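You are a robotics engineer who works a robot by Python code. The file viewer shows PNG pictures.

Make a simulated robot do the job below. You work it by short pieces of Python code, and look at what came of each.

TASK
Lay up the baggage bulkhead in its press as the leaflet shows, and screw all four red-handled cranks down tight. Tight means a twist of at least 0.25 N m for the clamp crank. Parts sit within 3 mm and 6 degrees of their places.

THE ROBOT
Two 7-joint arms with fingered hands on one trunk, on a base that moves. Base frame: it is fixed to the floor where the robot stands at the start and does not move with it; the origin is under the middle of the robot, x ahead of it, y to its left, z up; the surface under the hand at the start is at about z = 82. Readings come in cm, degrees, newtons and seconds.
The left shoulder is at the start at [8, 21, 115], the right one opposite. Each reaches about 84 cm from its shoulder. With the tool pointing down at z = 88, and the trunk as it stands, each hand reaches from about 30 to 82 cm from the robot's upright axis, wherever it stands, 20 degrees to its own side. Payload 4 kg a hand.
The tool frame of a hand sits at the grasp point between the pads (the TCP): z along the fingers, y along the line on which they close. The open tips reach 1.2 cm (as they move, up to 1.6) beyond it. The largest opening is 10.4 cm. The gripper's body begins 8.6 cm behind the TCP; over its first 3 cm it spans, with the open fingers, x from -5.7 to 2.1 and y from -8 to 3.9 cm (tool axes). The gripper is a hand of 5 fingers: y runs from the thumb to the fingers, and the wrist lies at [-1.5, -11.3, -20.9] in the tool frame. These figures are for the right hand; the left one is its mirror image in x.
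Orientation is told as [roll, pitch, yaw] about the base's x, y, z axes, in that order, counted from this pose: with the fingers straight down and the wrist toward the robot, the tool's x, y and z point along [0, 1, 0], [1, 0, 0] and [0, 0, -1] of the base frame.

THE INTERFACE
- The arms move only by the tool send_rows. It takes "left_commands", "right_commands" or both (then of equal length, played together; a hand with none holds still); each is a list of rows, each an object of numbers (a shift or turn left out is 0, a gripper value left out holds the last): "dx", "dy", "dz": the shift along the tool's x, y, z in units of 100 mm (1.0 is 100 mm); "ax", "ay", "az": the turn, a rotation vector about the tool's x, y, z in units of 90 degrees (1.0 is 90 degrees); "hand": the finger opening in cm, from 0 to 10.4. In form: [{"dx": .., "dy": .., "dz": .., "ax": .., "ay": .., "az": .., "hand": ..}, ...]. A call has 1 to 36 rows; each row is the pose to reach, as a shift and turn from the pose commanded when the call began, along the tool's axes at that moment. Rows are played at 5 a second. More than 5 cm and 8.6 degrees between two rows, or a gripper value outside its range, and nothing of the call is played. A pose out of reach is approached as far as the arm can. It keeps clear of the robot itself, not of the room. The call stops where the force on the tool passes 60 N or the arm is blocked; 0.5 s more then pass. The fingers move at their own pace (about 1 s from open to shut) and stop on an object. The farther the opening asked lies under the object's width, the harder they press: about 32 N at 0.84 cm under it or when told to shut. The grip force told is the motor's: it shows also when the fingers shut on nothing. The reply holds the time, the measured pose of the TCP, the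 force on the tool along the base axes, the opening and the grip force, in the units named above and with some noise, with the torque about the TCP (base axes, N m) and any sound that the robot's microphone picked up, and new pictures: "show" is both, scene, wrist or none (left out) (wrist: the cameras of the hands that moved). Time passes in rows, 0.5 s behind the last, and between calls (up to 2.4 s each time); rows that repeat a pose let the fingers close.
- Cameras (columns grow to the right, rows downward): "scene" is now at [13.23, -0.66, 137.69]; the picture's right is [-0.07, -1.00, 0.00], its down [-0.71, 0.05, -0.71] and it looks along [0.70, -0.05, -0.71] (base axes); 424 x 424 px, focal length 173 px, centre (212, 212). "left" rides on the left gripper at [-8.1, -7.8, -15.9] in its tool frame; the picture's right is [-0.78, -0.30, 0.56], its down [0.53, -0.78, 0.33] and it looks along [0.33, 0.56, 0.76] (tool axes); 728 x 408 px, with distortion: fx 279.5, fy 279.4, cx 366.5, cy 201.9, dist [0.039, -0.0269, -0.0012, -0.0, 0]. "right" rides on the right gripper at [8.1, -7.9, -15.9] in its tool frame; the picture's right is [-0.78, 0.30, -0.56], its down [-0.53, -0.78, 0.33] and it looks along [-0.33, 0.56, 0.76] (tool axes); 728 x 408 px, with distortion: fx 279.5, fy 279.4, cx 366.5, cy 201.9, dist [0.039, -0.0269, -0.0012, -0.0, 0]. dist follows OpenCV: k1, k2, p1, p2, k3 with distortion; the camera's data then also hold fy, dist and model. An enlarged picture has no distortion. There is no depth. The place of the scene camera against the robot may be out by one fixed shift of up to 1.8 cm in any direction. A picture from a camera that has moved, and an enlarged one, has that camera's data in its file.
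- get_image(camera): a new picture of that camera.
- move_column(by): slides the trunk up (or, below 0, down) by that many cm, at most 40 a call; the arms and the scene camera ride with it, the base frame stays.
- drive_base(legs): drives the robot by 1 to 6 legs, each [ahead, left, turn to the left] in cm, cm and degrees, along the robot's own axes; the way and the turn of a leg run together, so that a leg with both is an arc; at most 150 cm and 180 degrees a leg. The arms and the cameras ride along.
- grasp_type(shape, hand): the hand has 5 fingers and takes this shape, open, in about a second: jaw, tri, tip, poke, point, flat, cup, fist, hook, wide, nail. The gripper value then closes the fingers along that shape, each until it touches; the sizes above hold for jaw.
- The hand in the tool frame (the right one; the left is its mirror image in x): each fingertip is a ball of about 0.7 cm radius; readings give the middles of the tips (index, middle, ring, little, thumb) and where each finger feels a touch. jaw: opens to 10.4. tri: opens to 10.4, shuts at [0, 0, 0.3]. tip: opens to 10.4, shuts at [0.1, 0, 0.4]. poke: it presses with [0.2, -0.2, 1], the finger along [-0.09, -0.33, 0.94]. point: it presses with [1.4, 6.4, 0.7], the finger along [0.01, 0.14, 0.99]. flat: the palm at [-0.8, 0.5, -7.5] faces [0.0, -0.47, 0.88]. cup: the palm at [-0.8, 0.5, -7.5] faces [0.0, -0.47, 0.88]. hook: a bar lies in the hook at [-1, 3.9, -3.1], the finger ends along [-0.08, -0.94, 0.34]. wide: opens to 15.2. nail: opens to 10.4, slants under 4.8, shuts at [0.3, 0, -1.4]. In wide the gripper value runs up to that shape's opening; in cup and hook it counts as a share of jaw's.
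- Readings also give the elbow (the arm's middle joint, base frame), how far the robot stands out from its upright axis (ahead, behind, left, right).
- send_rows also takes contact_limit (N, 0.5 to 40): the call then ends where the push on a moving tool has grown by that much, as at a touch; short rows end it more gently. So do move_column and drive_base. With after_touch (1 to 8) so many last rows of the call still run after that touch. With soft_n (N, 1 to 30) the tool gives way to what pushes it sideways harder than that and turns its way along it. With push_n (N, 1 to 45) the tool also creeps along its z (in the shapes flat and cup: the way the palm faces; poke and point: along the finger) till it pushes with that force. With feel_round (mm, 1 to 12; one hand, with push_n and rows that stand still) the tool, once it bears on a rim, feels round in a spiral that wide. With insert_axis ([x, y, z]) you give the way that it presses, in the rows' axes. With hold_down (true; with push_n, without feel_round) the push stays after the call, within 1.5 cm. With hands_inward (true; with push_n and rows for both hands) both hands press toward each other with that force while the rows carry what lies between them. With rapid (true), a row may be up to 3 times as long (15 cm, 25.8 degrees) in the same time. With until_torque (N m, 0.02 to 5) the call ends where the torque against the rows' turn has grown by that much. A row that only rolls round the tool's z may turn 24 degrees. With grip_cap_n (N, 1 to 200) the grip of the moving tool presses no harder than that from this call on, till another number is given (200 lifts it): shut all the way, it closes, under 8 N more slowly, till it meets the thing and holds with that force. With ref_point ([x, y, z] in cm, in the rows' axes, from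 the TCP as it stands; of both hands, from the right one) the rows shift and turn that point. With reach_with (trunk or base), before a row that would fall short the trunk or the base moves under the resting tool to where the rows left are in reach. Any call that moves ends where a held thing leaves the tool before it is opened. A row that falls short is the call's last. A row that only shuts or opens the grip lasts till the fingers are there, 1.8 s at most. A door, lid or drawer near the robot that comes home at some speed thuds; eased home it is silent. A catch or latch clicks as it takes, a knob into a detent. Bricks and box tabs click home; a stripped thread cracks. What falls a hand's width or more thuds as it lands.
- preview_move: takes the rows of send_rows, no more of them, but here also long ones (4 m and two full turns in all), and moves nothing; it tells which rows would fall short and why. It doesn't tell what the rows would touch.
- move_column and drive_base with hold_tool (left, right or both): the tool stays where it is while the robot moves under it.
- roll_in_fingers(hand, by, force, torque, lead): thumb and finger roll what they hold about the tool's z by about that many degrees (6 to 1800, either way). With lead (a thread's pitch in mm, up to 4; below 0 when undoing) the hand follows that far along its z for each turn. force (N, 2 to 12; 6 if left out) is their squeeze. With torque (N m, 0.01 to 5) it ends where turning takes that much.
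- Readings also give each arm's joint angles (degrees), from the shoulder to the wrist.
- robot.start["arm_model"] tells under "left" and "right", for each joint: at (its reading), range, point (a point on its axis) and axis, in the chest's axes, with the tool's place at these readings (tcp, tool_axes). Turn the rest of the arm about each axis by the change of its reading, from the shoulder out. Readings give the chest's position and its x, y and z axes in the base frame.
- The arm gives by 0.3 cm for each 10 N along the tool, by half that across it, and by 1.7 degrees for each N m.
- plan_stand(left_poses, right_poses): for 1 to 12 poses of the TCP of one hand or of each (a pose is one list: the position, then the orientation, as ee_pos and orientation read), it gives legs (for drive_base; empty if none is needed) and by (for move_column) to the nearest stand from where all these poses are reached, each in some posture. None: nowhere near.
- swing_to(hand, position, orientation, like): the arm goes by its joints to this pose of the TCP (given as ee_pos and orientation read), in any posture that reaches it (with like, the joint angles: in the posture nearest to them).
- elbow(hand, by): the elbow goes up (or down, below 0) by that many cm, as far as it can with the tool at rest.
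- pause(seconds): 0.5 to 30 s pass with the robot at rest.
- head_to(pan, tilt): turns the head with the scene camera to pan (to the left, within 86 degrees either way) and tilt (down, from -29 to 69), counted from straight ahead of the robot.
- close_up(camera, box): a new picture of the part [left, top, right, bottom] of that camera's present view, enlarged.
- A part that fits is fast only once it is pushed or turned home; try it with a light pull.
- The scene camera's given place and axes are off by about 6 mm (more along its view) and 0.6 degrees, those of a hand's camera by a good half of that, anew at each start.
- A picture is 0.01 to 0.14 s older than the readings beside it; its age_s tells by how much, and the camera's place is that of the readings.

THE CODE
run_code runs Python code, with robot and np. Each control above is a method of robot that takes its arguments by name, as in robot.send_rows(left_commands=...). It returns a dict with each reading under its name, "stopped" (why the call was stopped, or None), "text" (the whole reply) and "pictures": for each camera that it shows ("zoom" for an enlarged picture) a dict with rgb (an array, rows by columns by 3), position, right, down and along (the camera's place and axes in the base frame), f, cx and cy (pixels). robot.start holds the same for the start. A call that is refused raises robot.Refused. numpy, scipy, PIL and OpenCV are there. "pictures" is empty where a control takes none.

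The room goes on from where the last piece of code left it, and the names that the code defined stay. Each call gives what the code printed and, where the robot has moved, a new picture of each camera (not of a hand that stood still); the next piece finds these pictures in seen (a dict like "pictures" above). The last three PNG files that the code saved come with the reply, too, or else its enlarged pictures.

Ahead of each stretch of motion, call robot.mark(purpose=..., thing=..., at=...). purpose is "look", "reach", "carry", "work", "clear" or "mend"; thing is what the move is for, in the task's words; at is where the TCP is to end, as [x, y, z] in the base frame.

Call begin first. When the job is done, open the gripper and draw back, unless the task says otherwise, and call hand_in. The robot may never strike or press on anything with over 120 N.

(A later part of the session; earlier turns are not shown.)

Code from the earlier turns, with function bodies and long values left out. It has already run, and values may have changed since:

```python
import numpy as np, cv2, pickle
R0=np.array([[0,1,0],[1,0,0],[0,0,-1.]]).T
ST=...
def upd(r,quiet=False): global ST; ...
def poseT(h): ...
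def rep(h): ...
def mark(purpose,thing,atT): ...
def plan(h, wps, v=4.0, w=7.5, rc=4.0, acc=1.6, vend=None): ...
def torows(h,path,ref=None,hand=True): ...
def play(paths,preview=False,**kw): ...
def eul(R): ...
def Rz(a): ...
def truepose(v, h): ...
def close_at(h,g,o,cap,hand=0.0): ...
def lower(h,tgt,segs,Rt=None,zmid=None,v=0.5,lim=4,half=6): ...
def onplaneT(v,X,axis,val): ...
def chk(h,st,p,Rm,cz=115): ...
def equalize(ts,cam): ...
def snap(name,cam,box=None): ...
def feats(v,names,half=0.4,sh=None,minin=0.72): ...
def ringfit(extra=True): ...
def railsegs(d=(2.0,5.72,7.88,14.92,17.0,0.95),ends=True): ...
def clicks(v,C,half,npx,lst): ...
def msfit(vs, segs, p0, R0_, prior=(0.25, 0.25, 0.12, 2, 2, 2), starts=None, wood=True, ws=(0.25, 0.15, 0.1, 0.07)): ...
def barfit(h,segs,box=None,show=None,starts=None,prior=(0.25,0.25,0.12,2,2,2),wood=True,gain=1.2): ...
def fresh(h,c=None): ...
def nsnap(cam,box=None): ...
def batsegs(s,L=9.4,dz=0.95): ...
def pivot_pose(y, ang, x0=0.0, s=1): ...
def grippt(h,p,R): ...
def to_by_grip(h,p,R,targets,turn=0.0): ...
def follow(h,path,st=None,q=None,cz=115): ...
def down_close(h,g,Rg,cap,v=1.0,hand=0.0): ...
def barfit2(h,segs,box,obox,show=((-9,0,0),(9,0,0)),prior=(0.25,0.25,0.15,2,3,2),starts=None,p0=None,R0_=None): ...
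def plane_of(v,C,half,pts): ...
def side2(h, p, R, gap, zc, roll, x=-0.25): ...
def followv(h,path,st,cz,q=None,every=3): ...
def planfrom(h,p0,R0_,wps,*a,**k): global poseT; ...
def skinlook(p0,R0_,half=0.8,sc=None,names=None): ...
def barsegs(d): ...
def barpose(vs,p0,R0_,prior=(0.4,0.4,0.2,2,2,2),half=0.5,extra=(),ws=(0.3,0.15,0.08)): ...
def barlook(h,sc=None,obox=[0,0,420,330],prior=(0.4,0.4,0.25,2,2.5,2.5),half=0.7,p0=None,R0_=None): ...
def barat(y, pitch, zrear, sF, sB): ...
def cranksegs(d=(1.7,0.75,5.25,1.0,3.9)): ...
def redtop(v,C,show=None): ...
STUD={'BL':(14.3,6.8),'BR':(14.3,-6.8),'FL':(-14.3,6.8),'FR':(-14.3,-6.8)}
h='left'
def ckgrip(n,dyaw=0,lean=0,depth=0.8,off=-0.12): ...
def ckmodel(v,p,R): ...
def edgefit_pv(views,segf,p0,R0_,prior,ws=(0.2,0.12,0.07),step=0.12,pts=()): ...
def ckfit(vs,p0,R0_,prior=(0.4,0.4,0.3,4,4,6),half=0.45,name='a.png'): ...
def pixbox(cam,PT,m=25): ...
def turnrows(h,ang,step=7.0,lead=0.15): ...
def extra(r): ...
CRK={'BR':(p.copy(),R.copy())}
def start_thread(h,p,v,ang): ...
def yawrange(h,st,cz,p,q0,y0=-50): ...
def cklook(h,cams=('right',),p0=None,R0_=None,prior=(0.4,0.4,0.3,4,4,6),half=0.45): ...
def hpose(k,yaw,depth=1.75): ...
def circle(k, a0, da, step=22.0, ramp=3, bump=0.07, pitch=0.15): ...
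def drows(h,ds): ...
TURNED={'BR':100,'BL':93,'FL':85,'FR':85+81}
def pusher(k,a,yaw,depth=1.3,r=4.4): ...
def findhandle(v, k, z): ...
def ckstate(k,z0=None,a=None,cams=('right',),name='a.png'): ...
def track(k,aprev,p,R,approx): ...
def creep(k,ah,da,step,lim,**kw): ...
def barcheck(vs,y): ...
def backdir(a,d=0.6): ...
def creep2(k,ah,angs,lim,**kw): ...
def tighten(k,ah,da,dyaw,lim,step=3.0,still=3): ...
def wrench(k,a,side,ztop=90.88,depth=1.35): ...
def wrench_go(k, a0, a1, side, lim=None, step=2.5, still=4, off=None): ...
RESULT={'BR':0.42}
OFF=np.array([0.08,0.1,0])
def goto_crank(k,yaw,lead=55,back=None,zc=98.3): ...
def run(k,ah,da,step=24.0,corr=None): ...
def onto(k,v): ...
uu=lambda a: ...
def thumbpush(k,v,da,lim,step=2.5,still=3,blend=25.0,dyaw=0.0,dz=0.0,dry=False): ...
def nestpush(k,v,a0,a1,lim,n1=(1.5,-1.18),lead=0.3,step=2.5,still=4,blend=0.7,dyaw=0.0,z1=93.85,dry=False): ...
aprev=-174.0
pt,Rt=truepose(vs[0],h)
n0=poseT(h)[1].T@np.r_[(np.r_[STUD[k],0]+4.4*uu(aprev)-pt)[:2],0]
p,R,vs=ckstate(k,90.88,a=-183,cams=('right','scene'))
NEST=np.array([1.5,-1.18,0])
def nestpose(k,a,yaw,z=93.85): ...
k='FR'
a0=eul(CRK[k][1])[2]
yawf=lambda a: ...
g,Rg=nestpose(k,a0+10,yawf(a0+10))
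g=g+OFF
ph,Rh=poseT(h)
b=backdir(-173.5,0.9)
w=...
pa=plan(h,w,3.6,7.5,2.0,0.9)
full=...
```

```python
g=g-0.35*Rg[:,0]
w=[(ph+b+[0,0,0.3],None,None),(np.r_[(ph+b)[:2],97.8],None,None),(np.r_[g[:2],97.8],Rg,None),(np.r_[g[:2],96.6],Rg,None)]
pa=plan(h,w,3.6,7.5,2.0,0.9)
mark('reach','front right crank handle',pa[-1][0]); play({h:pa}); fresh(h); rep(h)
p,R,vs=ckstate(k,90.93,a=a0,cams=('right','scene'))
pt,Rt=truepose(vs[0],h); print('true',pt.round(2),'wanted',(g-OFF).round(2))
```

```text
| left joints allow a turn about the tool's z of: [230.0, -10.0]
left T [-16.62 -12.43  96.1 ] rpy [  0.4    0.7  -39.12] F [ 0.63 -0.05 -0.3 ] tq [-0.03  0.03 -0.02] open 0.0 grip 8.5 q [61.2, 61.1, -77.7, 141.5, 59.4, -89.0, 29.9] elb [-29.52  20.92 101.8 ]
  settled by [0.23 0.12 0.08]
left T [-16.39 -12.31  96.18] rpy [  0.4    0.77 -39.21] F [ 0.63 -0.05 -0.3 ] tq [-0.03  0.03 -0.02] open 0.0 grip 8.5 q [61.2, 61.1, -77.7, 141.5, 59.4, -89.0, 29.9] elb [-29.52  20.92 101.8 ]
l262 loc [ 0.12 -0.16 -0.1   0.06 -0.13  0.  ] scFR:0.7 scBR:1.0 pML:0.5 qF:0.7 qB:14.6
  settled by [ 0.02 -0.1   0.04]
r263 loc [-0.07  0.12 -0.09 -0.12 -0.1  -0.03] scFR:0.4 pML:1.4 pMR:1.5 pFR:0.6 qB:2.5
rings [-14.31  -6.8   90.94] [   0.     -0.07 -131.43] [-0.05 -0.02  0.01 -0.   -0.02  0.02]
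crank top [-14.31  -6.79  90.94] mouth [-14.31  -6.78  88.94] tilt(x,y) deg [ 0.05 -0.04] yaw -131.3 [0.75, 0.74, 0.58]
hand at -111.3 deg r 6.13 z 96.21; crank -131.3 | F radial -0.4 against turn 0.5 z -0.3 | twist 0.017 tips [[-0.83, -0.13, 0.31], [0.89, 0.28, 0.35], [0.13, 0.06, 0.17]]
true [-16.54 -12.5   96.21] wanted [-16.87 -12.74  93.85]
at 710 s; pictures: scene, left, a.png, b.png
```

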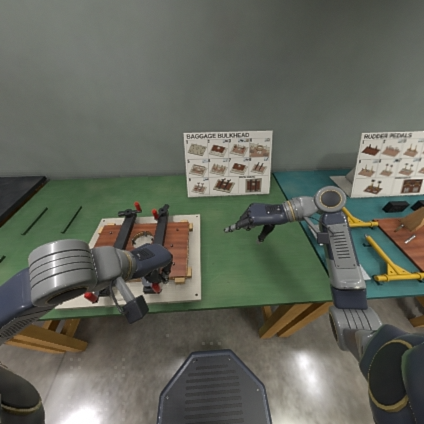

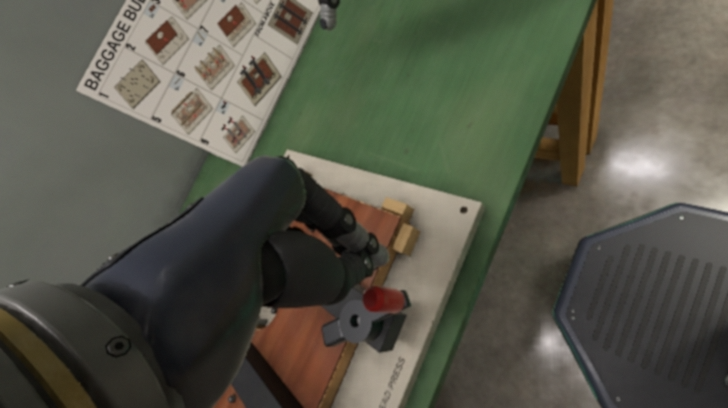

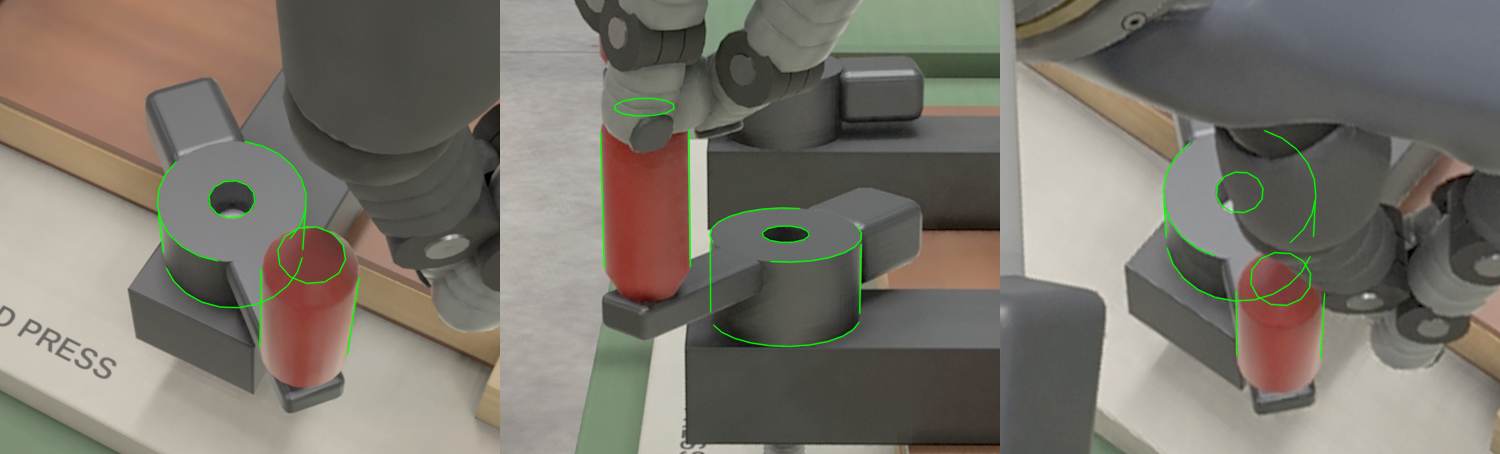

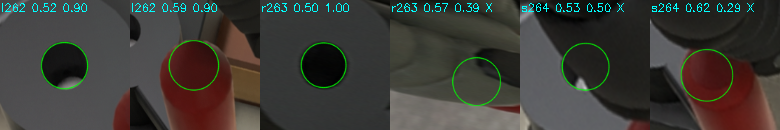

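```python
def nestrun(k,v,a0,angs,yawf,lim,pre=None,still=0,lead=0.0,dry=False):
    p0,Rh=poseT(h); pt,Rt=truepose(v,h); off=p0-pt; pa=[]
    if pre is not None: pa+=[(q+off,R,None) for q,R in pre]
    for t in angs:
        q,R=nestpose(k,a0-t,yawf(a0-t)); pa.append((q+off,R,None))
    pa+=[pa[-1]]*still
    rows=torows(h,pa,hand=False); t=robot.preview_move(left_commands=rows)['text'].split('\n')[0]
    print('rows',len(rows),t); assert 'every row is in reach' in t,t
    if dry: return pa
    mark('work','crank',pa[-1][0])
    r=upd(robot.send_rows(left_commands=rows,**({'contact_limit':lim} if lim else {}))); extra(r); rep(h)
    print({kk:vv for kk,vv in r.items() if kk.startswith(h) and ('force' in kk or 'torque' in kk or 'touch' in kk)})
    if 'left_mean force' in r: ST['left_force']=r['left_mean force']
    return r
gt=g-OFF
pre=[(np.r_[pt[:2]+(gt[:2]-pt[:2])*s,z],Rg) for s,z in [(0.7,95.8),(1,95.2),(1,94.6),(1,94.1)]]
q1,R1=nestpose(k,a0+5,yawf(a0+5)); pre.append((q1-0.2*R1[:,0],R1))
angs=[0]+list(np.cumsum([5.5]*8+[3.5]*22)); print(angs[-1])
aprev=a0
r=nestrun(k,vs[0],a0,angs,yawf,10,pre=pre)
ph,Rh=poseT(h); d=ph-OFF+Rh@NEST-np.r_[STUD[k],0]; aest=np.degrees(np.arctan2(d[1],d[0])); print('est',aest)
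p,R,vs=ckstate(k,90.9,a=aest,cams=('right','scene'))
track(k,aprev,p,R,(aprev-aest)%360)
```

```text
121.0
rows 36 every row is in reach
STOPPED: stopped in row 31 (left hand): the force on the tool changed by as much as was asked; the commanded pose now lies on the row's line, as far along as the tool got
| left joints allow a turn about the tool's z of: [170.0, -50.0] / stopped in row 31 (left hand): the force on the tool changed by as much as was asked; the commanded pose now lies on the row's line, as far along as the tool got
left T [-19.29  -4.9   93.76] rpy [ -0.3   -0.5  -94.52] F [-2.01 -1.84 -0.2 ] tq [-0.03 -0.02 -0.03] open 0.0 grip 8.2 q [82.1, 63.6, -81.9, 122.3, 102.7, -89.3, -54.0] elb [-38.76  24.   103.45]
{'left_force': [-2.4, -1.3, -0.2], 'left_wrist_torque': [-0.03, -0.01, -0.03], 'left_gripper_force': 8.2}
est 140.60570299052875
  settled by [0.19 0.23 0.1 ]
l265 loc [ 0.05 -0.19  0.13 -0.09 -0.03  0.02] scFR:0.1 qR:0.2
  settled by [ 0.   -0.08  0.06]
r266 loc [-0.05  0.07 -0.02 -0.05 -0.02  0.01] scFR:0.1 pBR:0.3 pMR:0.5 pFR:0.3 qB:4.2 qR:13.3
rings [-14.33  -6.8   90.86] [  0.     0.   140.61] [-0.15  0.02 -0.04 -0.23]
crank top [-14.32  -6.78  90.87] mouth [-14.32  -6.77  88.87] tilt(x,y) deg [-0.18 -0.24] yaw 139.5 [0.47, 0.69, 0.65]
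hand at 158.9 deg r 5.26 z 93.80; crank 139.5 | F radial 0.3 against turn 2.7 z -0.2 | twist 0.099 tips [[-0.83, -0.13, 0.31], [0.92, 0.32, 0.42], [0.02, 0.08, 0.17]]
turned by 89 total 1527 -> expected top 90.869, measured 90.871
at 719 s; pictures: scene, left, a.png, b.png
```

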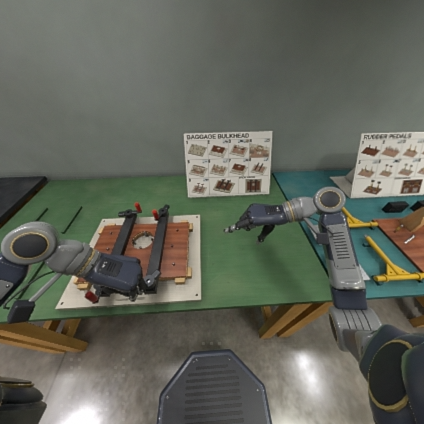

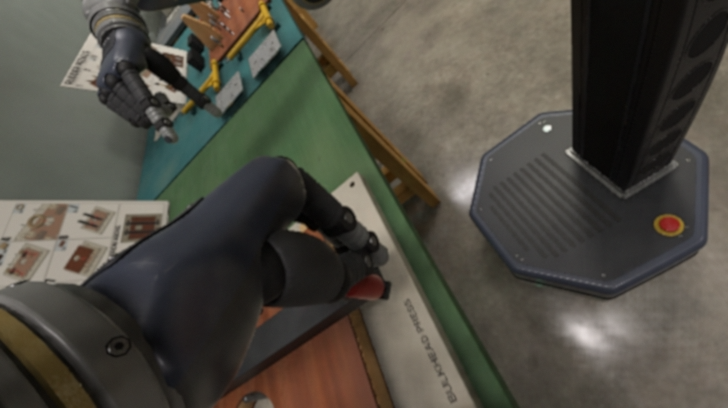

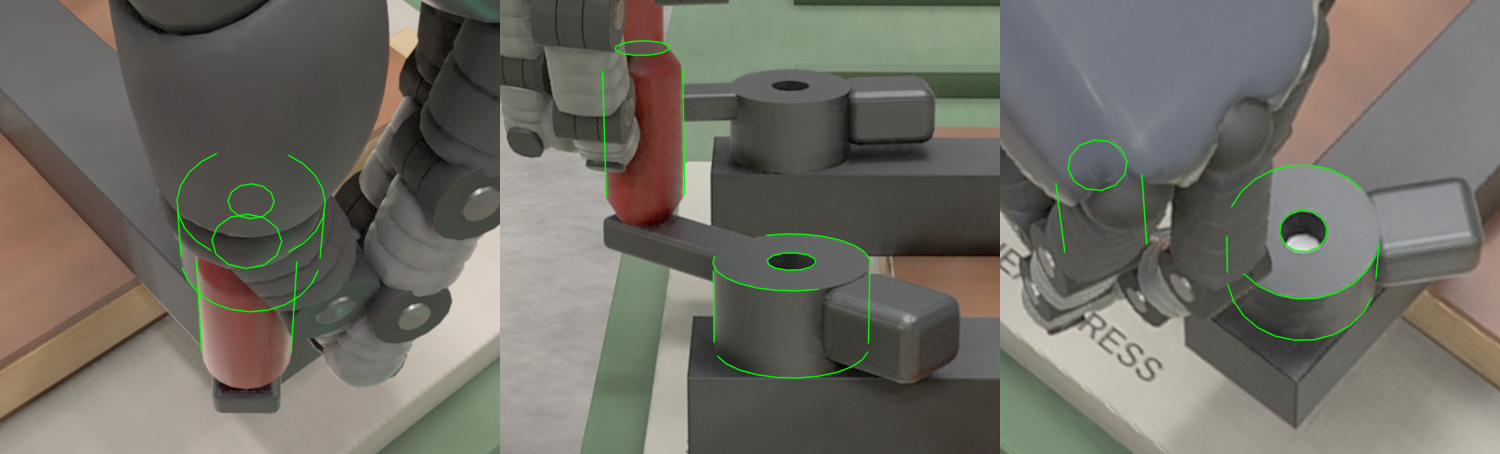

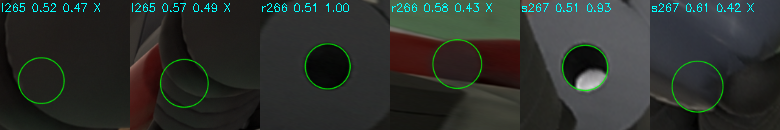

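```python
aprev=eul(R)[2]
r=wrench_go(k,0,-9,1,step=1.8,still=5)
p,R,vs=ckstate(k,90.87,a=aprev-3,cams=('right','scene'))
track(k,aprev,p,R,3)
```

```text
| left joints allow a turn about the tool's z of: [160.0, -70.0]
left T [-19.12  -4.28  93.77] rpy [  -0.1    -0.5  -104.32] F [-8.22 -5.88  0.2 ] tq [-0.04 -0.01  0.01] open 0.0 grip 7.6 q [78.2, 64.5, -80.8, 118.2, 105.8, -93.7, -62.4] elb [-36.77  23.92 103.84]
{'left_force': [-9.4, -3.7, 0.2], 'left_mean force': [-9.34, -3.96, 0.25], 'left_wrist_torque': [-0.04, 0.0, 0.01], 'left_gripper_force': 7.6, 'left_touch': [None, [0.79, 0.09, 0.57], None, None, None]}
  settled by [0.23 0.14 0.05]
l268 loc [-0.01 -0.32  0.11 -0.07 -0.02 -0.1 ] scFR:0.3 pMR:0.4
  settled by [-0.22 -0.17  0.1 ]
r269 loc [ 0.02  0.1   0.04  0.02 -0.17 -0.01] scFR:0.4 pMR:1.5 pFR:0.3 qB:1.8
rings [-14.32  -6.8   90.87] [  0.     0.   136.49] [-0.21  0.01 -0.03 -0.28]
crank top [-14.31  -6.78  90.88] mouth [-14.3   -6.78  88.88] tilt(x,y) deg [-0.18 -0.19] yaw 137.4 [0.55, 0.68, 0.55]
hand at 153.8 deg r 5.35 z 93.85; crank 137.4 | F radial 1.8 against turn 10.0 z 0.2 | twist 0.494 tips [[-0.78, 0.0, 0.35], [0.8, 0.4, 0.62], [-0.02, 0.17, 0.16]]
turned by 2 total 1529 -> expected top 90.868, measured 90.885
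at 721 s; pictures: scene, left, a.png, b.png
```

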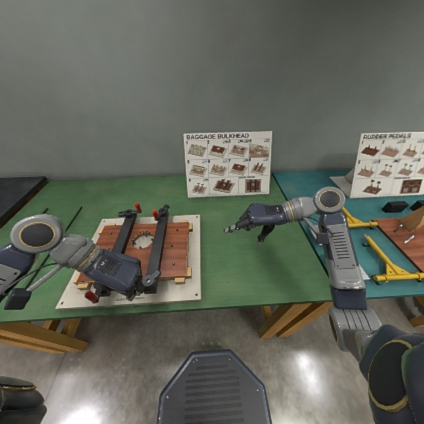

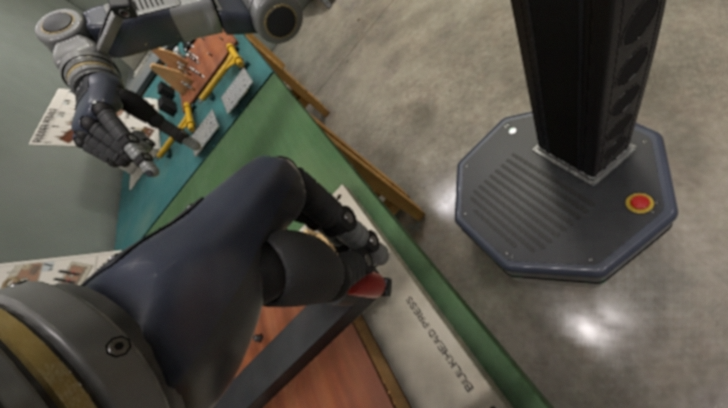

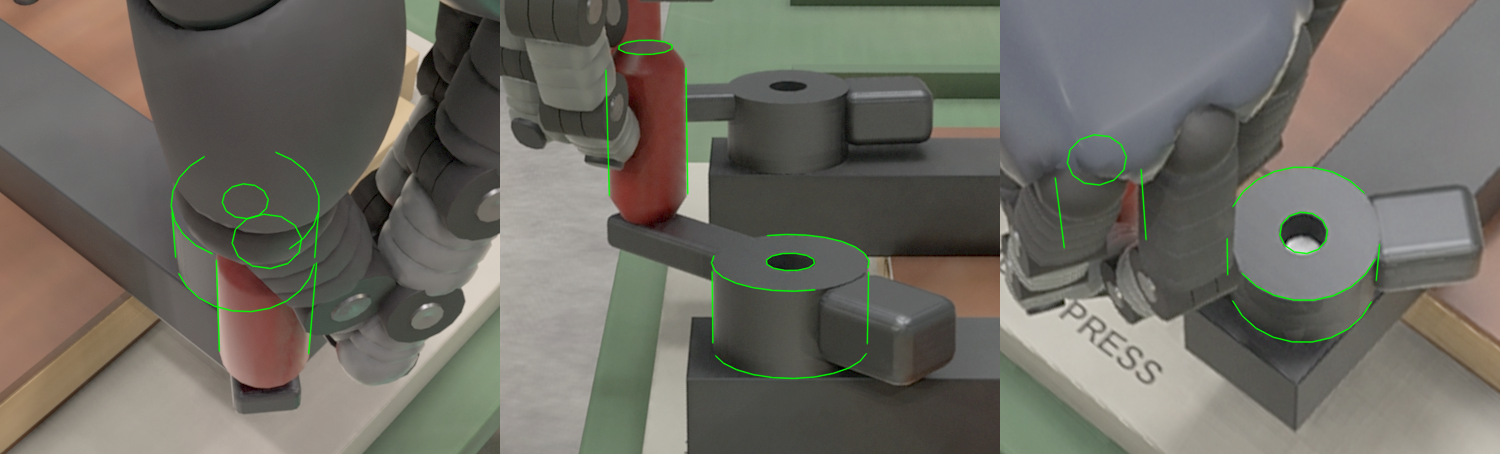

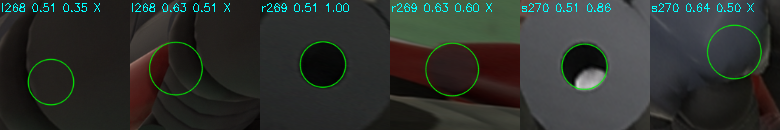

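```python
RESULT['FR']=0.44
k='BL'; a0=eul(CRK[k][1])[2]; print(a0)
ph,Rh=poseT(h); b=backdir(137.4,1.0); print(b)
for y0,sl in [(-5,0.42),(-15,0.35),(-25,0.28)]:
    yawf=lambda a:y0+(a-a0)*sl
    g,Rg=nestpose(k,a0+10,yawf(a0+10)); g=g+OFF-0.35*Rg[:,0]
    w=[(ph+b+[0,0,0.3],None,None),(np.r_[(ph+b)[:2],98.0],None,None),(np.r_[g[:2],98.0],Rg,None),(np.r_[g[:2],96.6],Rg,None)]
    full=plan(h,w,5,8.3,2.0,2)+[(g,Rg,None)]+[(nestpose(k,a,yawf(a))[0]+OFF,nestpose(k,a,yawf(a))[1],None) for a in np.arange(a0,a0-141,-20)]
    print(y0,len(full),g.round(2)); print(robot.preview_move(left_commands=torows(h,full[:36],hand=False))['text'][:600])
```

```text
-84.44846168506464
[-0.68 -0.74  0.  ]
-5 26 [16.71  0.79 93.85]
every row is in reach
left fingertips at the last pose, as now bent (base frame): [[89.8, 7.9, 93.5], [91.6, 7.9, 93.2], [92.9, 9.1, 100.3], [94.1, 9.4, 100.8], [90.6, 7.9, 93.7]]
-15 25 [16.35  0.61 93.85]
every row is in reach
left fingertips at the last pose, as now bent (base frame): [[89.8, 7.9, 93.5], [91.5, 7.9, 93.2], [92.9, 9.1, 100.3], [94.1, 9.4, 100.8], [90.6, 7.9, 93.7]]
-25 24 [15.95  0.5  93.85]
every row is in reach
left fingertips at the last pose, as now bent (base frame): [[89.8, 7.9, 93.5], [91.5, 7.9, 93.2], [92.9, 9.1, 100.3], [94.0, 9.4, 100.8], [90.6, 7.9, 93.7]]
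at 721 s; pictures: scene
```

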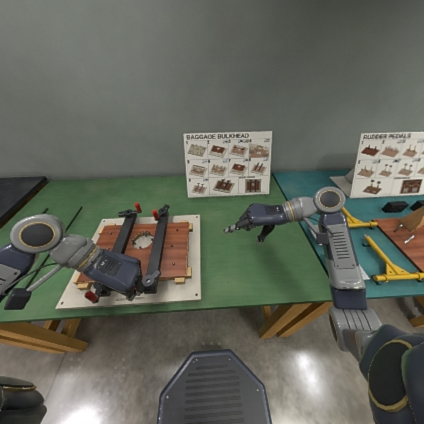

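```python
yawf=lambda a:-12+(a-a0)*0.36
g,Rg=nestpose(k,a0+10,yawf(a0+10)); g=g+OFF-0.35*Rg[:,0]
w=[(ph+b+[0,0,0.3],None,None),(np.r_[(ph+b)[:2],98.2],None,None),(np.r_[g[:2],98.2],Rg,None),(np.r_[g[:2],96.8],Rg,None)]
pa=plan(h,w,3.8,7.5,2.0,0.9); print(len(pa)); print([q[0].round(1) for q in pa[:5]])
print(robot.preview_move(left_commands=torows(h,pa,hand=False))['text'].split('\n')[0])
mark('reach','back left crank handle',pa[-1][0]); play({h:pa}); fresh(h); rep(h)
p,R,vs=ckstate(k,90.9,a=a0,cams=('right','scene'))
pt,Rt=truepose(vs[0],h); print('true',pt.round(2),'wanted',(g-OFF).round(2))
```

```text
20
[array([-19.3,  -4.5,  94. ]), array([-19.6,  -4.9,  95.1]), array([-19.4,  -4.9,  97.2]), array([-17.8,  -4.6,  98.2]), array([-15. ,  -4.2,  98.2])]
every row is in reach
| left joints allow a turn about the tool's z of: [80.0, -110.0]
left T [16.65  1.04 96.52] rpy [-0.    0.1  -7.92] F [-0.51 -0.85  0.6 ] tq [ 0.01 -0.07  0.  ] open 0.0 grip 8.0 q [43.5, 82.8, -78.5, 71.9, 66.8, -63.6, 21.0] elb [-20.11  18.99 113.06]
  settled by [-0.05 -0.    0.18]
left T [16.6   1.04 96.7 ] rpy [ 0.16  0.19 -8.06] F [-0.51 -0.85  0.6 ] tq [ 0.01 -0.07  0.  ] open 0.0 grip 8.0 q [43.5, 82.8, -78.5, 71.9, 66.8, -63.6, 21.0] elb [-20.11  18.99 113.06]
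l271 loc [ 0.03 -0.12 -0.03  0.01 -0.08  0.06] scBL:0.4 scBR:0.3 pBR:0.9 qB:0.9
  settled by [-0.26  0.02  0.09]
r272 loc [ 0.01  0.17  0.04  0.1   0.   -0.03] scFR:0.1 pMR:0.6 pFR:0.3
rings [14.32  6.83 90.86] [  0.     0.06 -84.56] [-0.02  0.08 -0.01  0.06  0.09  0.01  0.05 -0.06]
crank top [14.32  6.83 90.87] mouth [14.32  6.83 88.87] tilt(x,y) deg [ 0.04 -0.08] yaw -84.7 [0.86, 0.4, 0.49]
hand at -68.7 deg r 6.33 z 96.77; crank -84.7 | F radial 0.8 against turn -0.6 z 0.6 | twist -0.049 tips [[-0.78, -0.08, 0.27], [0.89, 0.33, 0.45], [0.05, 0.09, 0.08]]
true [16.62  0.93 96.77] wanted [16.38  0.56 93.85]
at 734 s; pictures: scene, left, a.png, b.png
```

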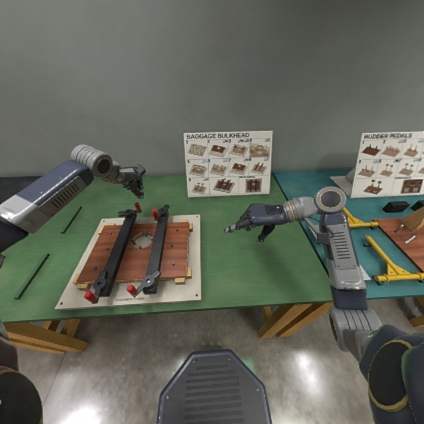

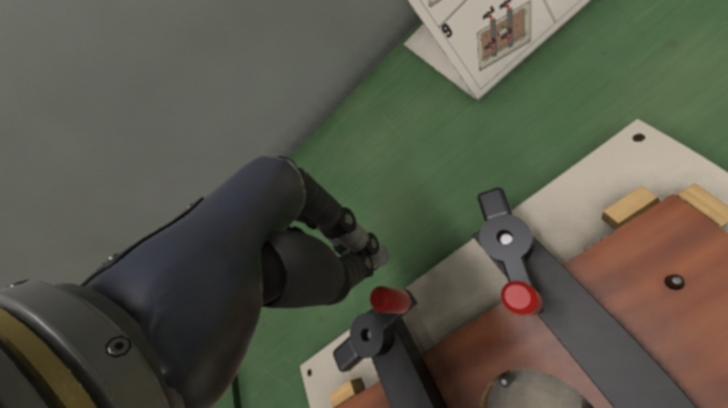

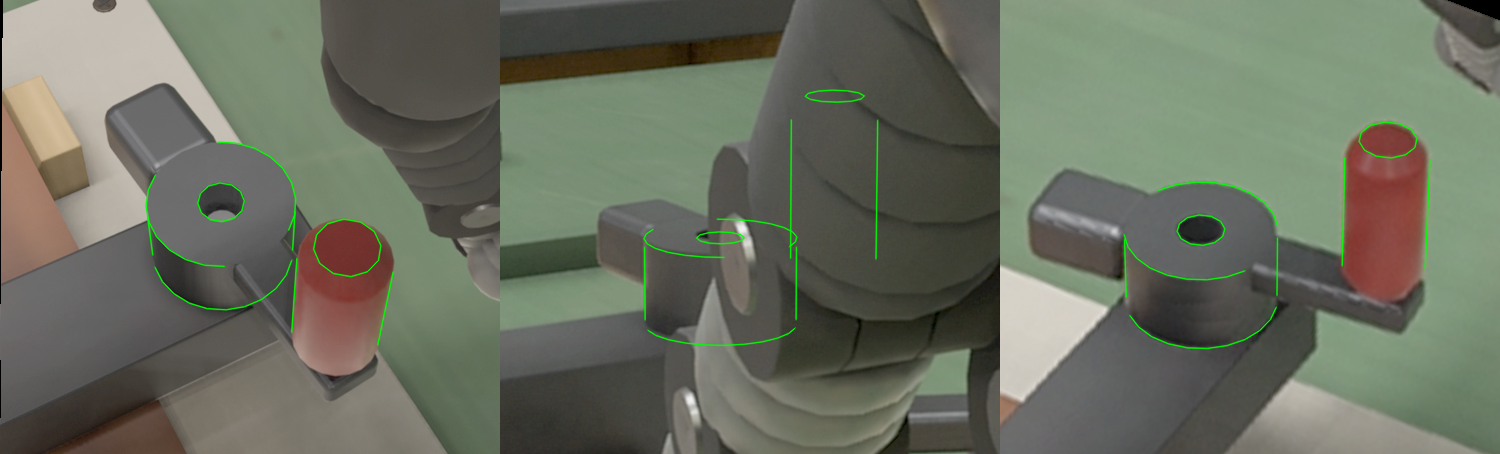

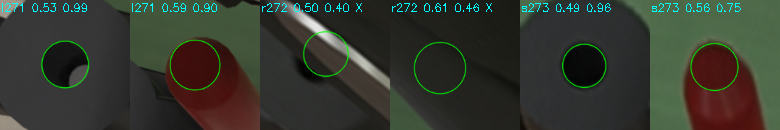

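```python
a0=eul(R)[2]; gt=g-OFF
pre=[(np.r_[pt[:2]+(gt[:2]-pt[:2])*s,z],Rg) for s,z in [(0.7,96.2),(1,95.45),(1,94.7),(1,94.1)]]
q1,R1=nestpose(k,a0+5,yawf(a0+5)); pre.append((q1-0.2*R1[:,0],R1))
angs=[0]+list(np.cumsum([6.0]*8+[3.5]*22)); print(angs[-1])
aprev=a0
r=nestrun(k,vs[0],a0,angs,yawf,10.5,pre=pre)
ph,Rh=poseT(h); d=ph-OFF+Rh@NEST-np.r_[STUD[k],0]; aest=np.degrees(np.arctan2(d[1],d[0])); print('est',aest)
p,R,vs=ckstate(k,90.88,a=aest,cams=('scene',))
track(k,aprev,p,R,(aprev-aest)%360)
```

```text
125.0
rows 36 every row is in reach
STOPPED: stopped in row 36 (left hand): the force on the tool changed by as much as was asked; the commanded pose now lies on the row's line, as far along as the tool got
| left joints allow a turn about the tool's z of: [60.0, -200.0] / stopped in row 36 (left hand): the force on the tool changed by as much as was asked; the commanded pose now lies on the row's line, as far along as the tool got
left T [ 9.71  6.49 93.82] rpy [  0.3   -0.2  -56.52] F [-0.85 -2.79  0.2 ] tq [-0.   -0.02 -0.05] open 0.0 grip 7.7 q [53.9, 75.8, -71.9, 63.9, 97.7, -75.2, -51.9] elb [-24.73  21.66 109.22]
{'left_force': [-1.5, -2.5, 0.2], 'left_wrist_torque': [-0.01, -0.02, -0.05], 'left_gripper_force': 7.7}
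est 161.00419370500003
  settled by [0.01 0.08 0.01]
l274 loc [ 0.02 -0.22 -0.07  0.11 -0.04  0.04] scBR:0.6 pML:0.5 qF:0.4 qB:0.8 qL:0.6 qR:0.5
crank top [14.31  6.8  90.85] mouth [14.3   6.79 88.85] tilt(x,y) deg [0.24 0.22] yaw 162.7 [0.42, 0.56]
hand at -175.3 deg r 4.68 z 93.93; crank 162.7 | F radial -0.0 against turn 2.9 z 0.2 | twist 0.077 tips [[-0.78, -0.08, 0.27], [0.84, 0.18, 0.48], [0.05, 0.09, 0.08]]
turned by 113 total 1546 -> expected top 90.861, measured 90.846
at 744 s; pictures: scene, left, a.png, b.png
```

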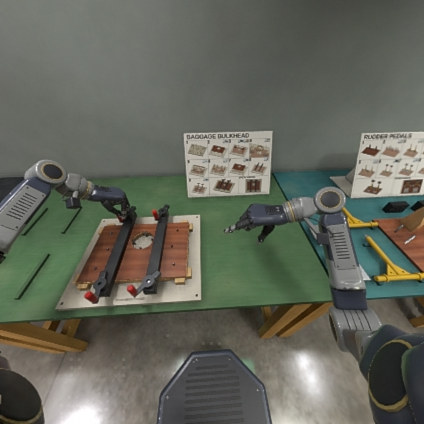

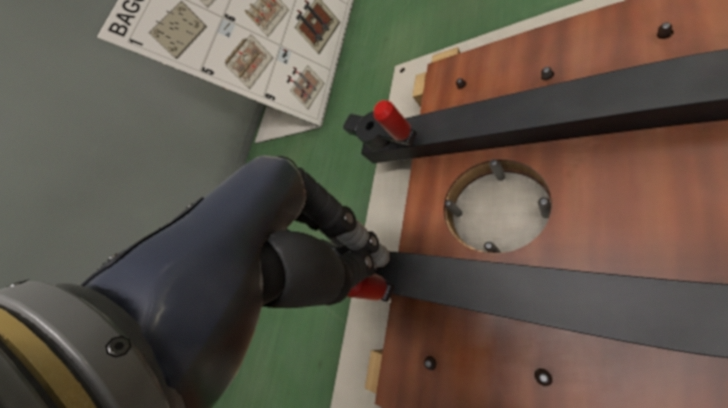

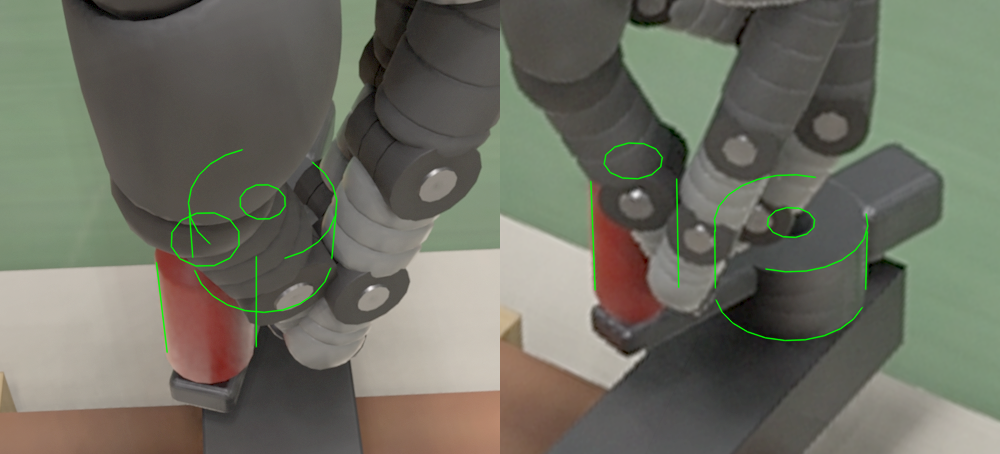

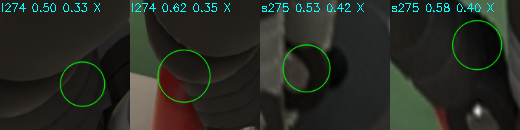

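```python
aprev=eul(R)[2]
r=wrench_go(k,0,-10,1,step=2.0,still=5)
p,R,vs=ckstate(k,90.86,a=aprev-3,cams=('scene',))
track(k,aprev,p,R,3)
```

```text
| left joints allow a turn about the tool's z of: [50.0, -210.0]
left T [ 9.47  6.72 93.96] rpy [ -0.1   -0.4  -66.02] F [-3.24 -9.68  0.1 ] tq [ 0.04 -0.01  0.  ] open 0.0 grip 7.7 q [50.7, 76.5, -70.0, 56.5, 101.1, -81.7, -64.2] elb [-23.41  20.77 109.58]
{'left_force': [-5.5, -8.6, 0.1], 'left_mean force': [-6.57, -8.76, 0.07], 'left_wrist_torque': [0.04, -0.02, 0.0], 'left_gripper_force': 7.7}
  settled by [0.1  0.33 0.04]
l276 loc [ 0.06 -0.22  0.11  0.06 -0.14  0.06] scBR:0.2 pBL:2.4 pML:0.5 pFL:0.9 pBR:0.9 qF:1.0 qL:1.0
rings [14.3   6.8  90.85] [  0.    0.  159.7] [ 0.01 -0.01]
crank top [14.29  6.8  90.87] mouth [14.27  6.8  88.87] tilt(x,y) deg [ 0.47 -0.07] yaw 159.4 [0.44, 0.6]
hand at 179.7 deg r 4.78 z 93.93; crank 159.4 | F radial 0.4 against turn 10.9 z 0.1 | twist 0.483 tips [[-0.78, 0.04, 0.29], [0.76, 0.31, 0.47], [-0.14, 0.22, 0.14]]
turned by 3 total 1549 -> expected top 90.859, measured 90.866
at 746 s; pictures: scene, left, a.png, b.png
```

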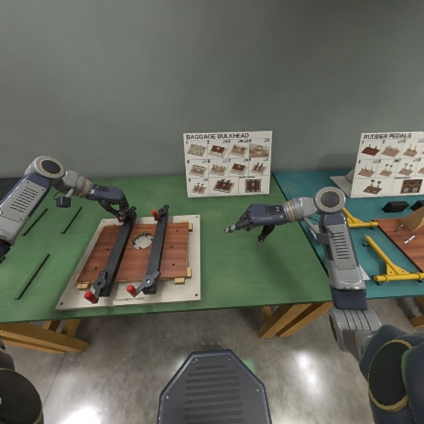

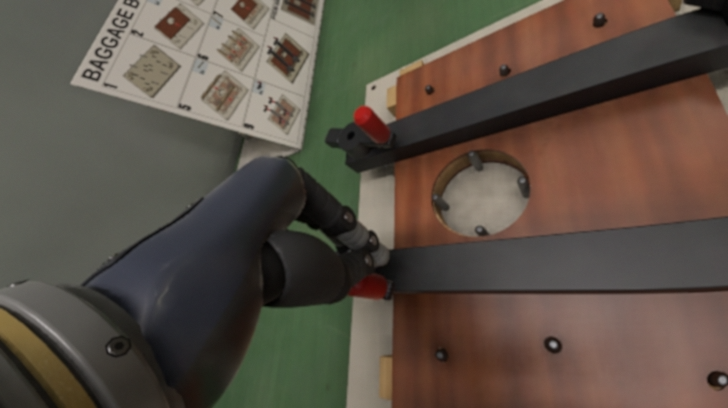

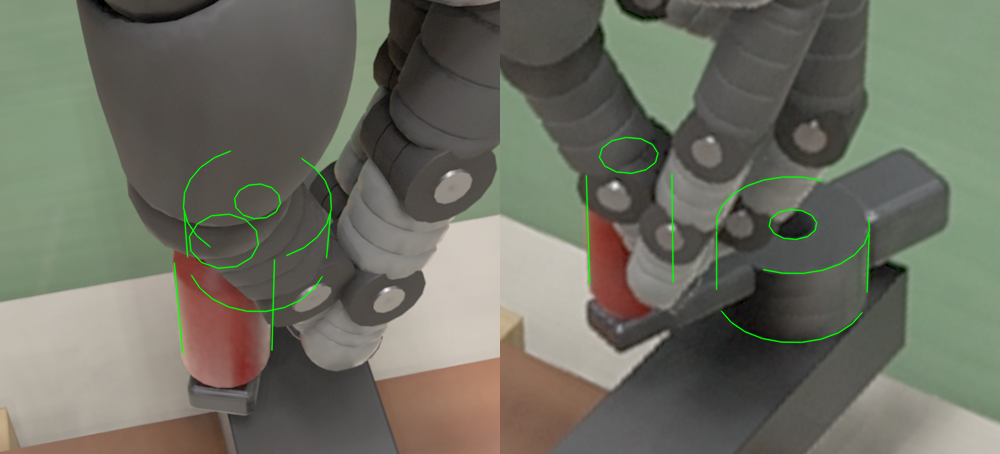

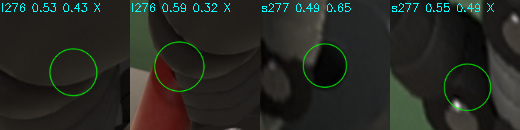

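```python
RESULT['BL']=0.48
k='BR'; a0=eul(CRK[k][1])[2]; print(a0)
ph,Rh=poseT(h); b=backdir(159.4,1.0); print(b)
yawf=lambda a:-62+(a-a0)*0.36
g,Rg=nestpose(k,a0+9,yawf(a0+9)); g=g+OFF-0.2*Rg[:,0]
w=[(ph+b+[0,0,0.3],None,None),(np.r_[(ph+b)[:2],97.6],None,None),(np.r_[g[:2],97.6],Rg,None),(np.r_[g[:2],96.6],Rg,None)]
pa=plan(h,w,3.6,7.5,2.0,0.9); print(len(pa)); print([q[0].round(1) for q in pa])
t=robot.preview_move(left_commands=torows(h,pa+[(g,Rg,None)],hand=False))['text'].split('\n')[0]; assert 'every row is in reach' in t,t
mark('reach','back right crank handle',pa[-1][0]); play({h:pa}); fresh(h); rep(h)
p,R,vs=ckstate(k,90.86,a=a0,cams=('scene',))
pt,Rt=truepose(vs[0],h); print('true',pt.round(2),'wanted',(g-OFF).round(2))
```

```text
157.63775576204478
[-0.35 -0.94  0.  ]
11
[array([ 9.4,  6.6, 94.2]), array([ 9.2,  6.1, 95.1]), array([ 9.2,  5.9, 96.9]), array([ 9.2,  3.7, 97.6]), array([ 9.2,  0.6, 97.6]), array([ 9.2, -2.1, 97.6]), array([ 9.2, -4.3, 97.6]), array([ 9.3, -6.1, 97.6]), array([ 9.3, -7.3, 97.6]), array([ 9.3, -7.6, 97. ]), array([ 9.3, -7.6, 96.6])]
| left joints allow a turn about the tool's z of: [80.0, -190.0]
left T [ 9.48 -7.23 96.3 ] rpy [  0.5    0.2  -58.42] F [ 0.22 -0.46  0.4 ] tq [-0.01  0.03 -0.03] open 0.0 grip 8.1 q [43.2, 78.2, -74.3, 74.9, 92.5, -69.5, -31.6] elb [-20.25  18.91 111.02]
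  settled by [-0.14  0.12  0.14]
left T [ 9.34 -7.11 96.44] rpy [  0.38   0.29 -58.53] F [ 0.22 -0.46  0.4 ] tq [-0.01  0.03 -0.03] open 0.0 grip 8.1 q [43.2, 78.2, -74.3, 74.9, 92.5, -69.5, -31.6] elb [-20.25  18.91 111.02]
l278 loc [-0.05 -0.13  0.2  -0.02  0.02 -0.  ] scBR:0.2 qF:0.2 qB:0.3
rings [14.3  -6.79 90.87] [  0.    -0.22 157.67] [ 0.02  0.01  0.02 -0.02]
crank top [14.33 -6.79 90.85] mouth [14.33 -6.79 88.85] tilt(x,y) deg [0.16 0.16] yaw 158.2 [0.51, 0.49]
hand at -174.2 deg r 4.85 z 96.39; crank 158.2 | F radial -0.4 against turn 0.3 z 0.4 | twist -0.007 tips [[-0.8, -0.15, 0.28], [0.89, 0.29, 0.36], [0.04, 0.0, 0.09]]
true [ 9.51 -7.28 96.39] wanted [ 9.18 -7.67 93.85]
at 754 s; pictures: scene, left, a.png, b.png
```

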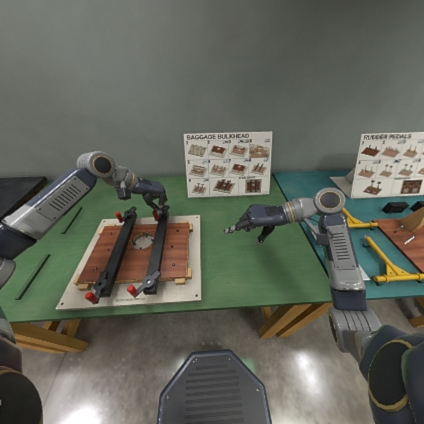

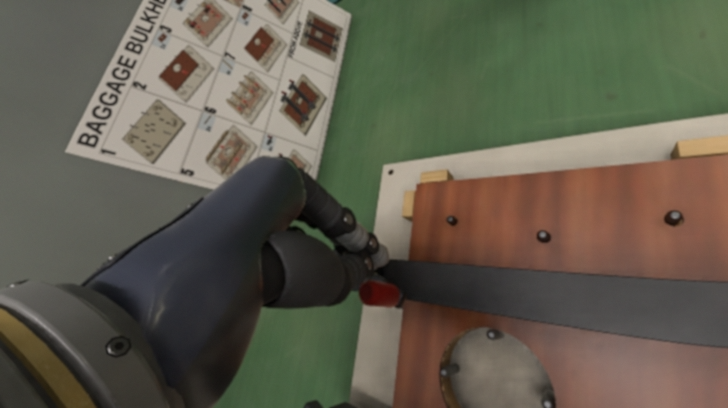

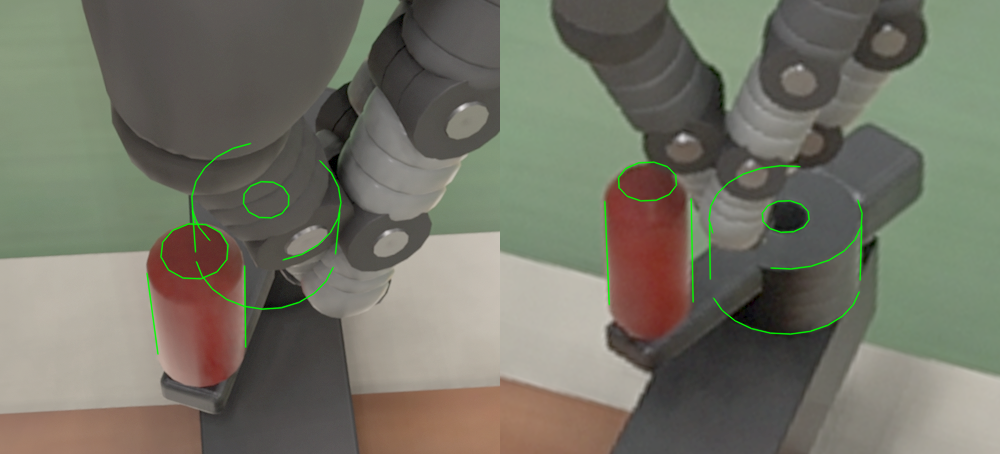

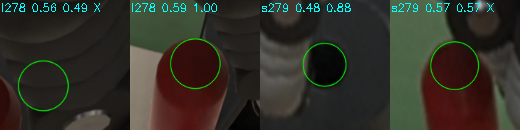

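```python
a0=eul(R)[2]; gt=g-OFF
pre=[(np.r_[pt[:2]+(gt[:2]-pt[:2])*s,z],Rg) for s,z in [(0.8,95.8),(1,94.9),(1,94.1)]]
q1,R1=nestpose(k,a0+5,yawf(a0+5)); pre.append((q1-0.1*R1[:,0],R1))
aprev=a0
r=nestrun(k,vs[0],a0,[-1,2,4.5,6.5,8],yawf,None,pre=pre,still=5)
p,R,vs=ckstate(k,90.86,a=a0-1,cams=('scene',))
track(k,aprev,p,R,1)
```

```text
rows 14 every row is in reach
| left joints allow a turn about the tool's z of: [70.0, -200.0]
left T [ 9.48 -6.69 93.89] rpy [ -0.3   -0.3  -64.82] F [-2.78 -6.16 -0.2 ] tq [ 0.   -0.04 -0.02] open 0.0 grip 7.6 q [42.5, 76.3, -74.8, 69.9, 96.7, -71.0, -43.0] elb [-20.5   18.31 109.6 ]
{'left_force': [-4.2, -5.3, -0.2], 'left_mean force': [-3.94, -5.1, -0.06], 'left_wrist_torque': [-0.01, -0.04, -0.02], 'left_gripper_force': 7.6}
  settled by [-0.06  0.13  0.01]
l280 loc [-0.05 -0.1   0.09 -0.07 -0.02 -0.05] scBR:0.3 qF:0.2
crank top [14.32 -6.83 90.87] mouth [14.33 -6.82 88.87] tilt(x,y) deg [-0.17 -0.13] yaw 157.4 [0.44, 0.42]
hand at 178.6 deg r 4.83 z 93.89; crank 157.4 | F radial 0.1 against turn 6.4 z -0.1 | twist 0.268 tips [[-0.8, -0.15, 0.28], [0.9, 0.22, 0.46], [-0.01, 0.12, 0.06]]
turned by 1 total 1562 -> expected top 90.854, measured 90.868
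at 759 s; pictures: scene, left, a.png, b.png
```

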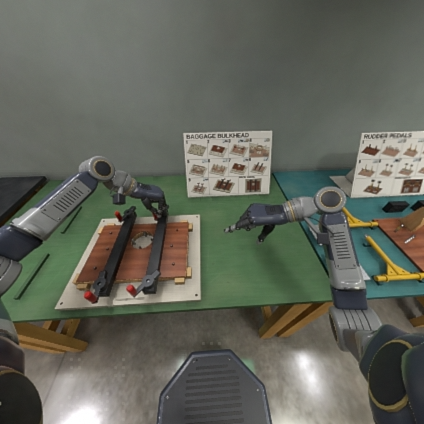

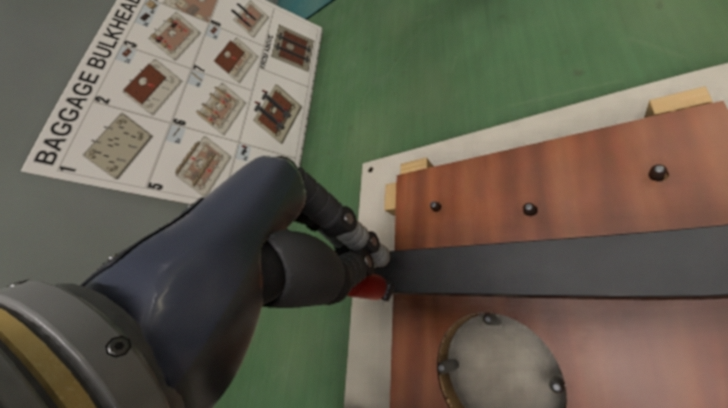

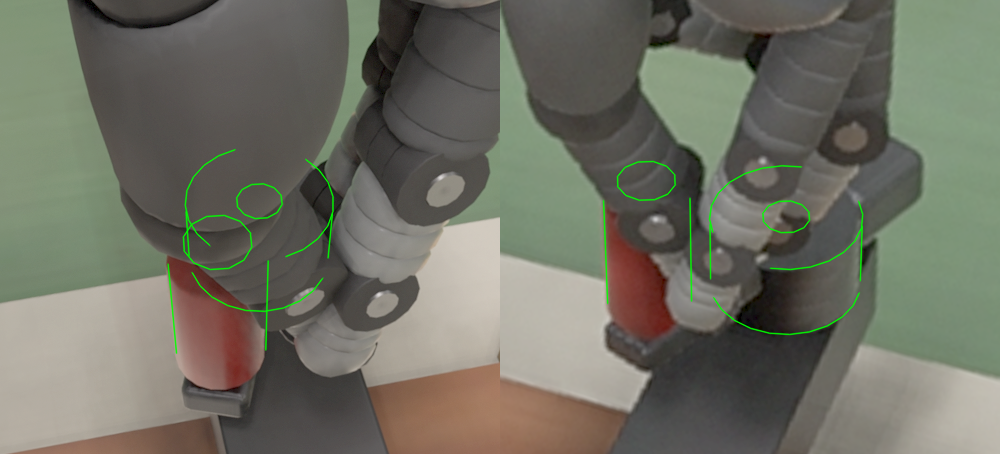

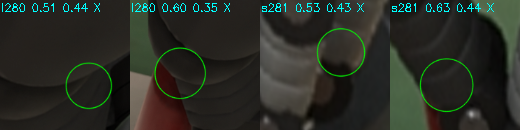

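```python
aprev=eul(R)[2]
r=wrench_go(k,0,-5,1,step=1.7,still=5)
p,R,vs=ckstate(k,90.86,a=aprev-1,cams=('scene',))
track(k,aprev,p,R,1)
```

```text
| left joints allow a turn about the tool's z of: [70.0, -200.0]
left T [ 9.43 -6.53 93.77] rpy [ -0.1   -0.2  -70.22] F [-3.85 -9.73  1.3 ] tq [ 0.06 -0.04 -0.01] open 0.0 grip 8.0 q [41.3, 76.3, -73.6, 66.9, 98.8, -74.1, -49.8] elb [-19.72  17.9  109.55]
{'left_force': [-6.1, -8.5, 1.3], 'left_mean force': [-5.76, -9.45, 0.79], 'left_wrist_torque': [0.05, -0.05, -0.01], 'left_gripper_force': 8.0}
  settled by [0.12 0.21 0.12]
l282 loc [ 0.03 -0.26 -0.04 -0.05 -0.1  -0.05] scBR:0.4 pMR:1.1 qF:0.4 qR:0.6
crank top [14.32 -6.81 90.85] mouth [14.32 -6.8  88.85] tilt(x,y) deg [-0.01 -0.41] yaw 157.6 [0.41, 0.49]
hand at 177.0 deg r 4.91 z 93.98; crank 157.6 | F radial -1.0 against turn 11.0 z 0.8 | twist 0.516 tips [[-0.75, 0.06, 0.34], [0.86, 0.34, 0.47], [-0.1, 0.2, 0.09]]
turned by -0 total 1562 -> expected top 90.854, measured 90.852
at 761 s; pictures: scene, left, a.png, b.png
```

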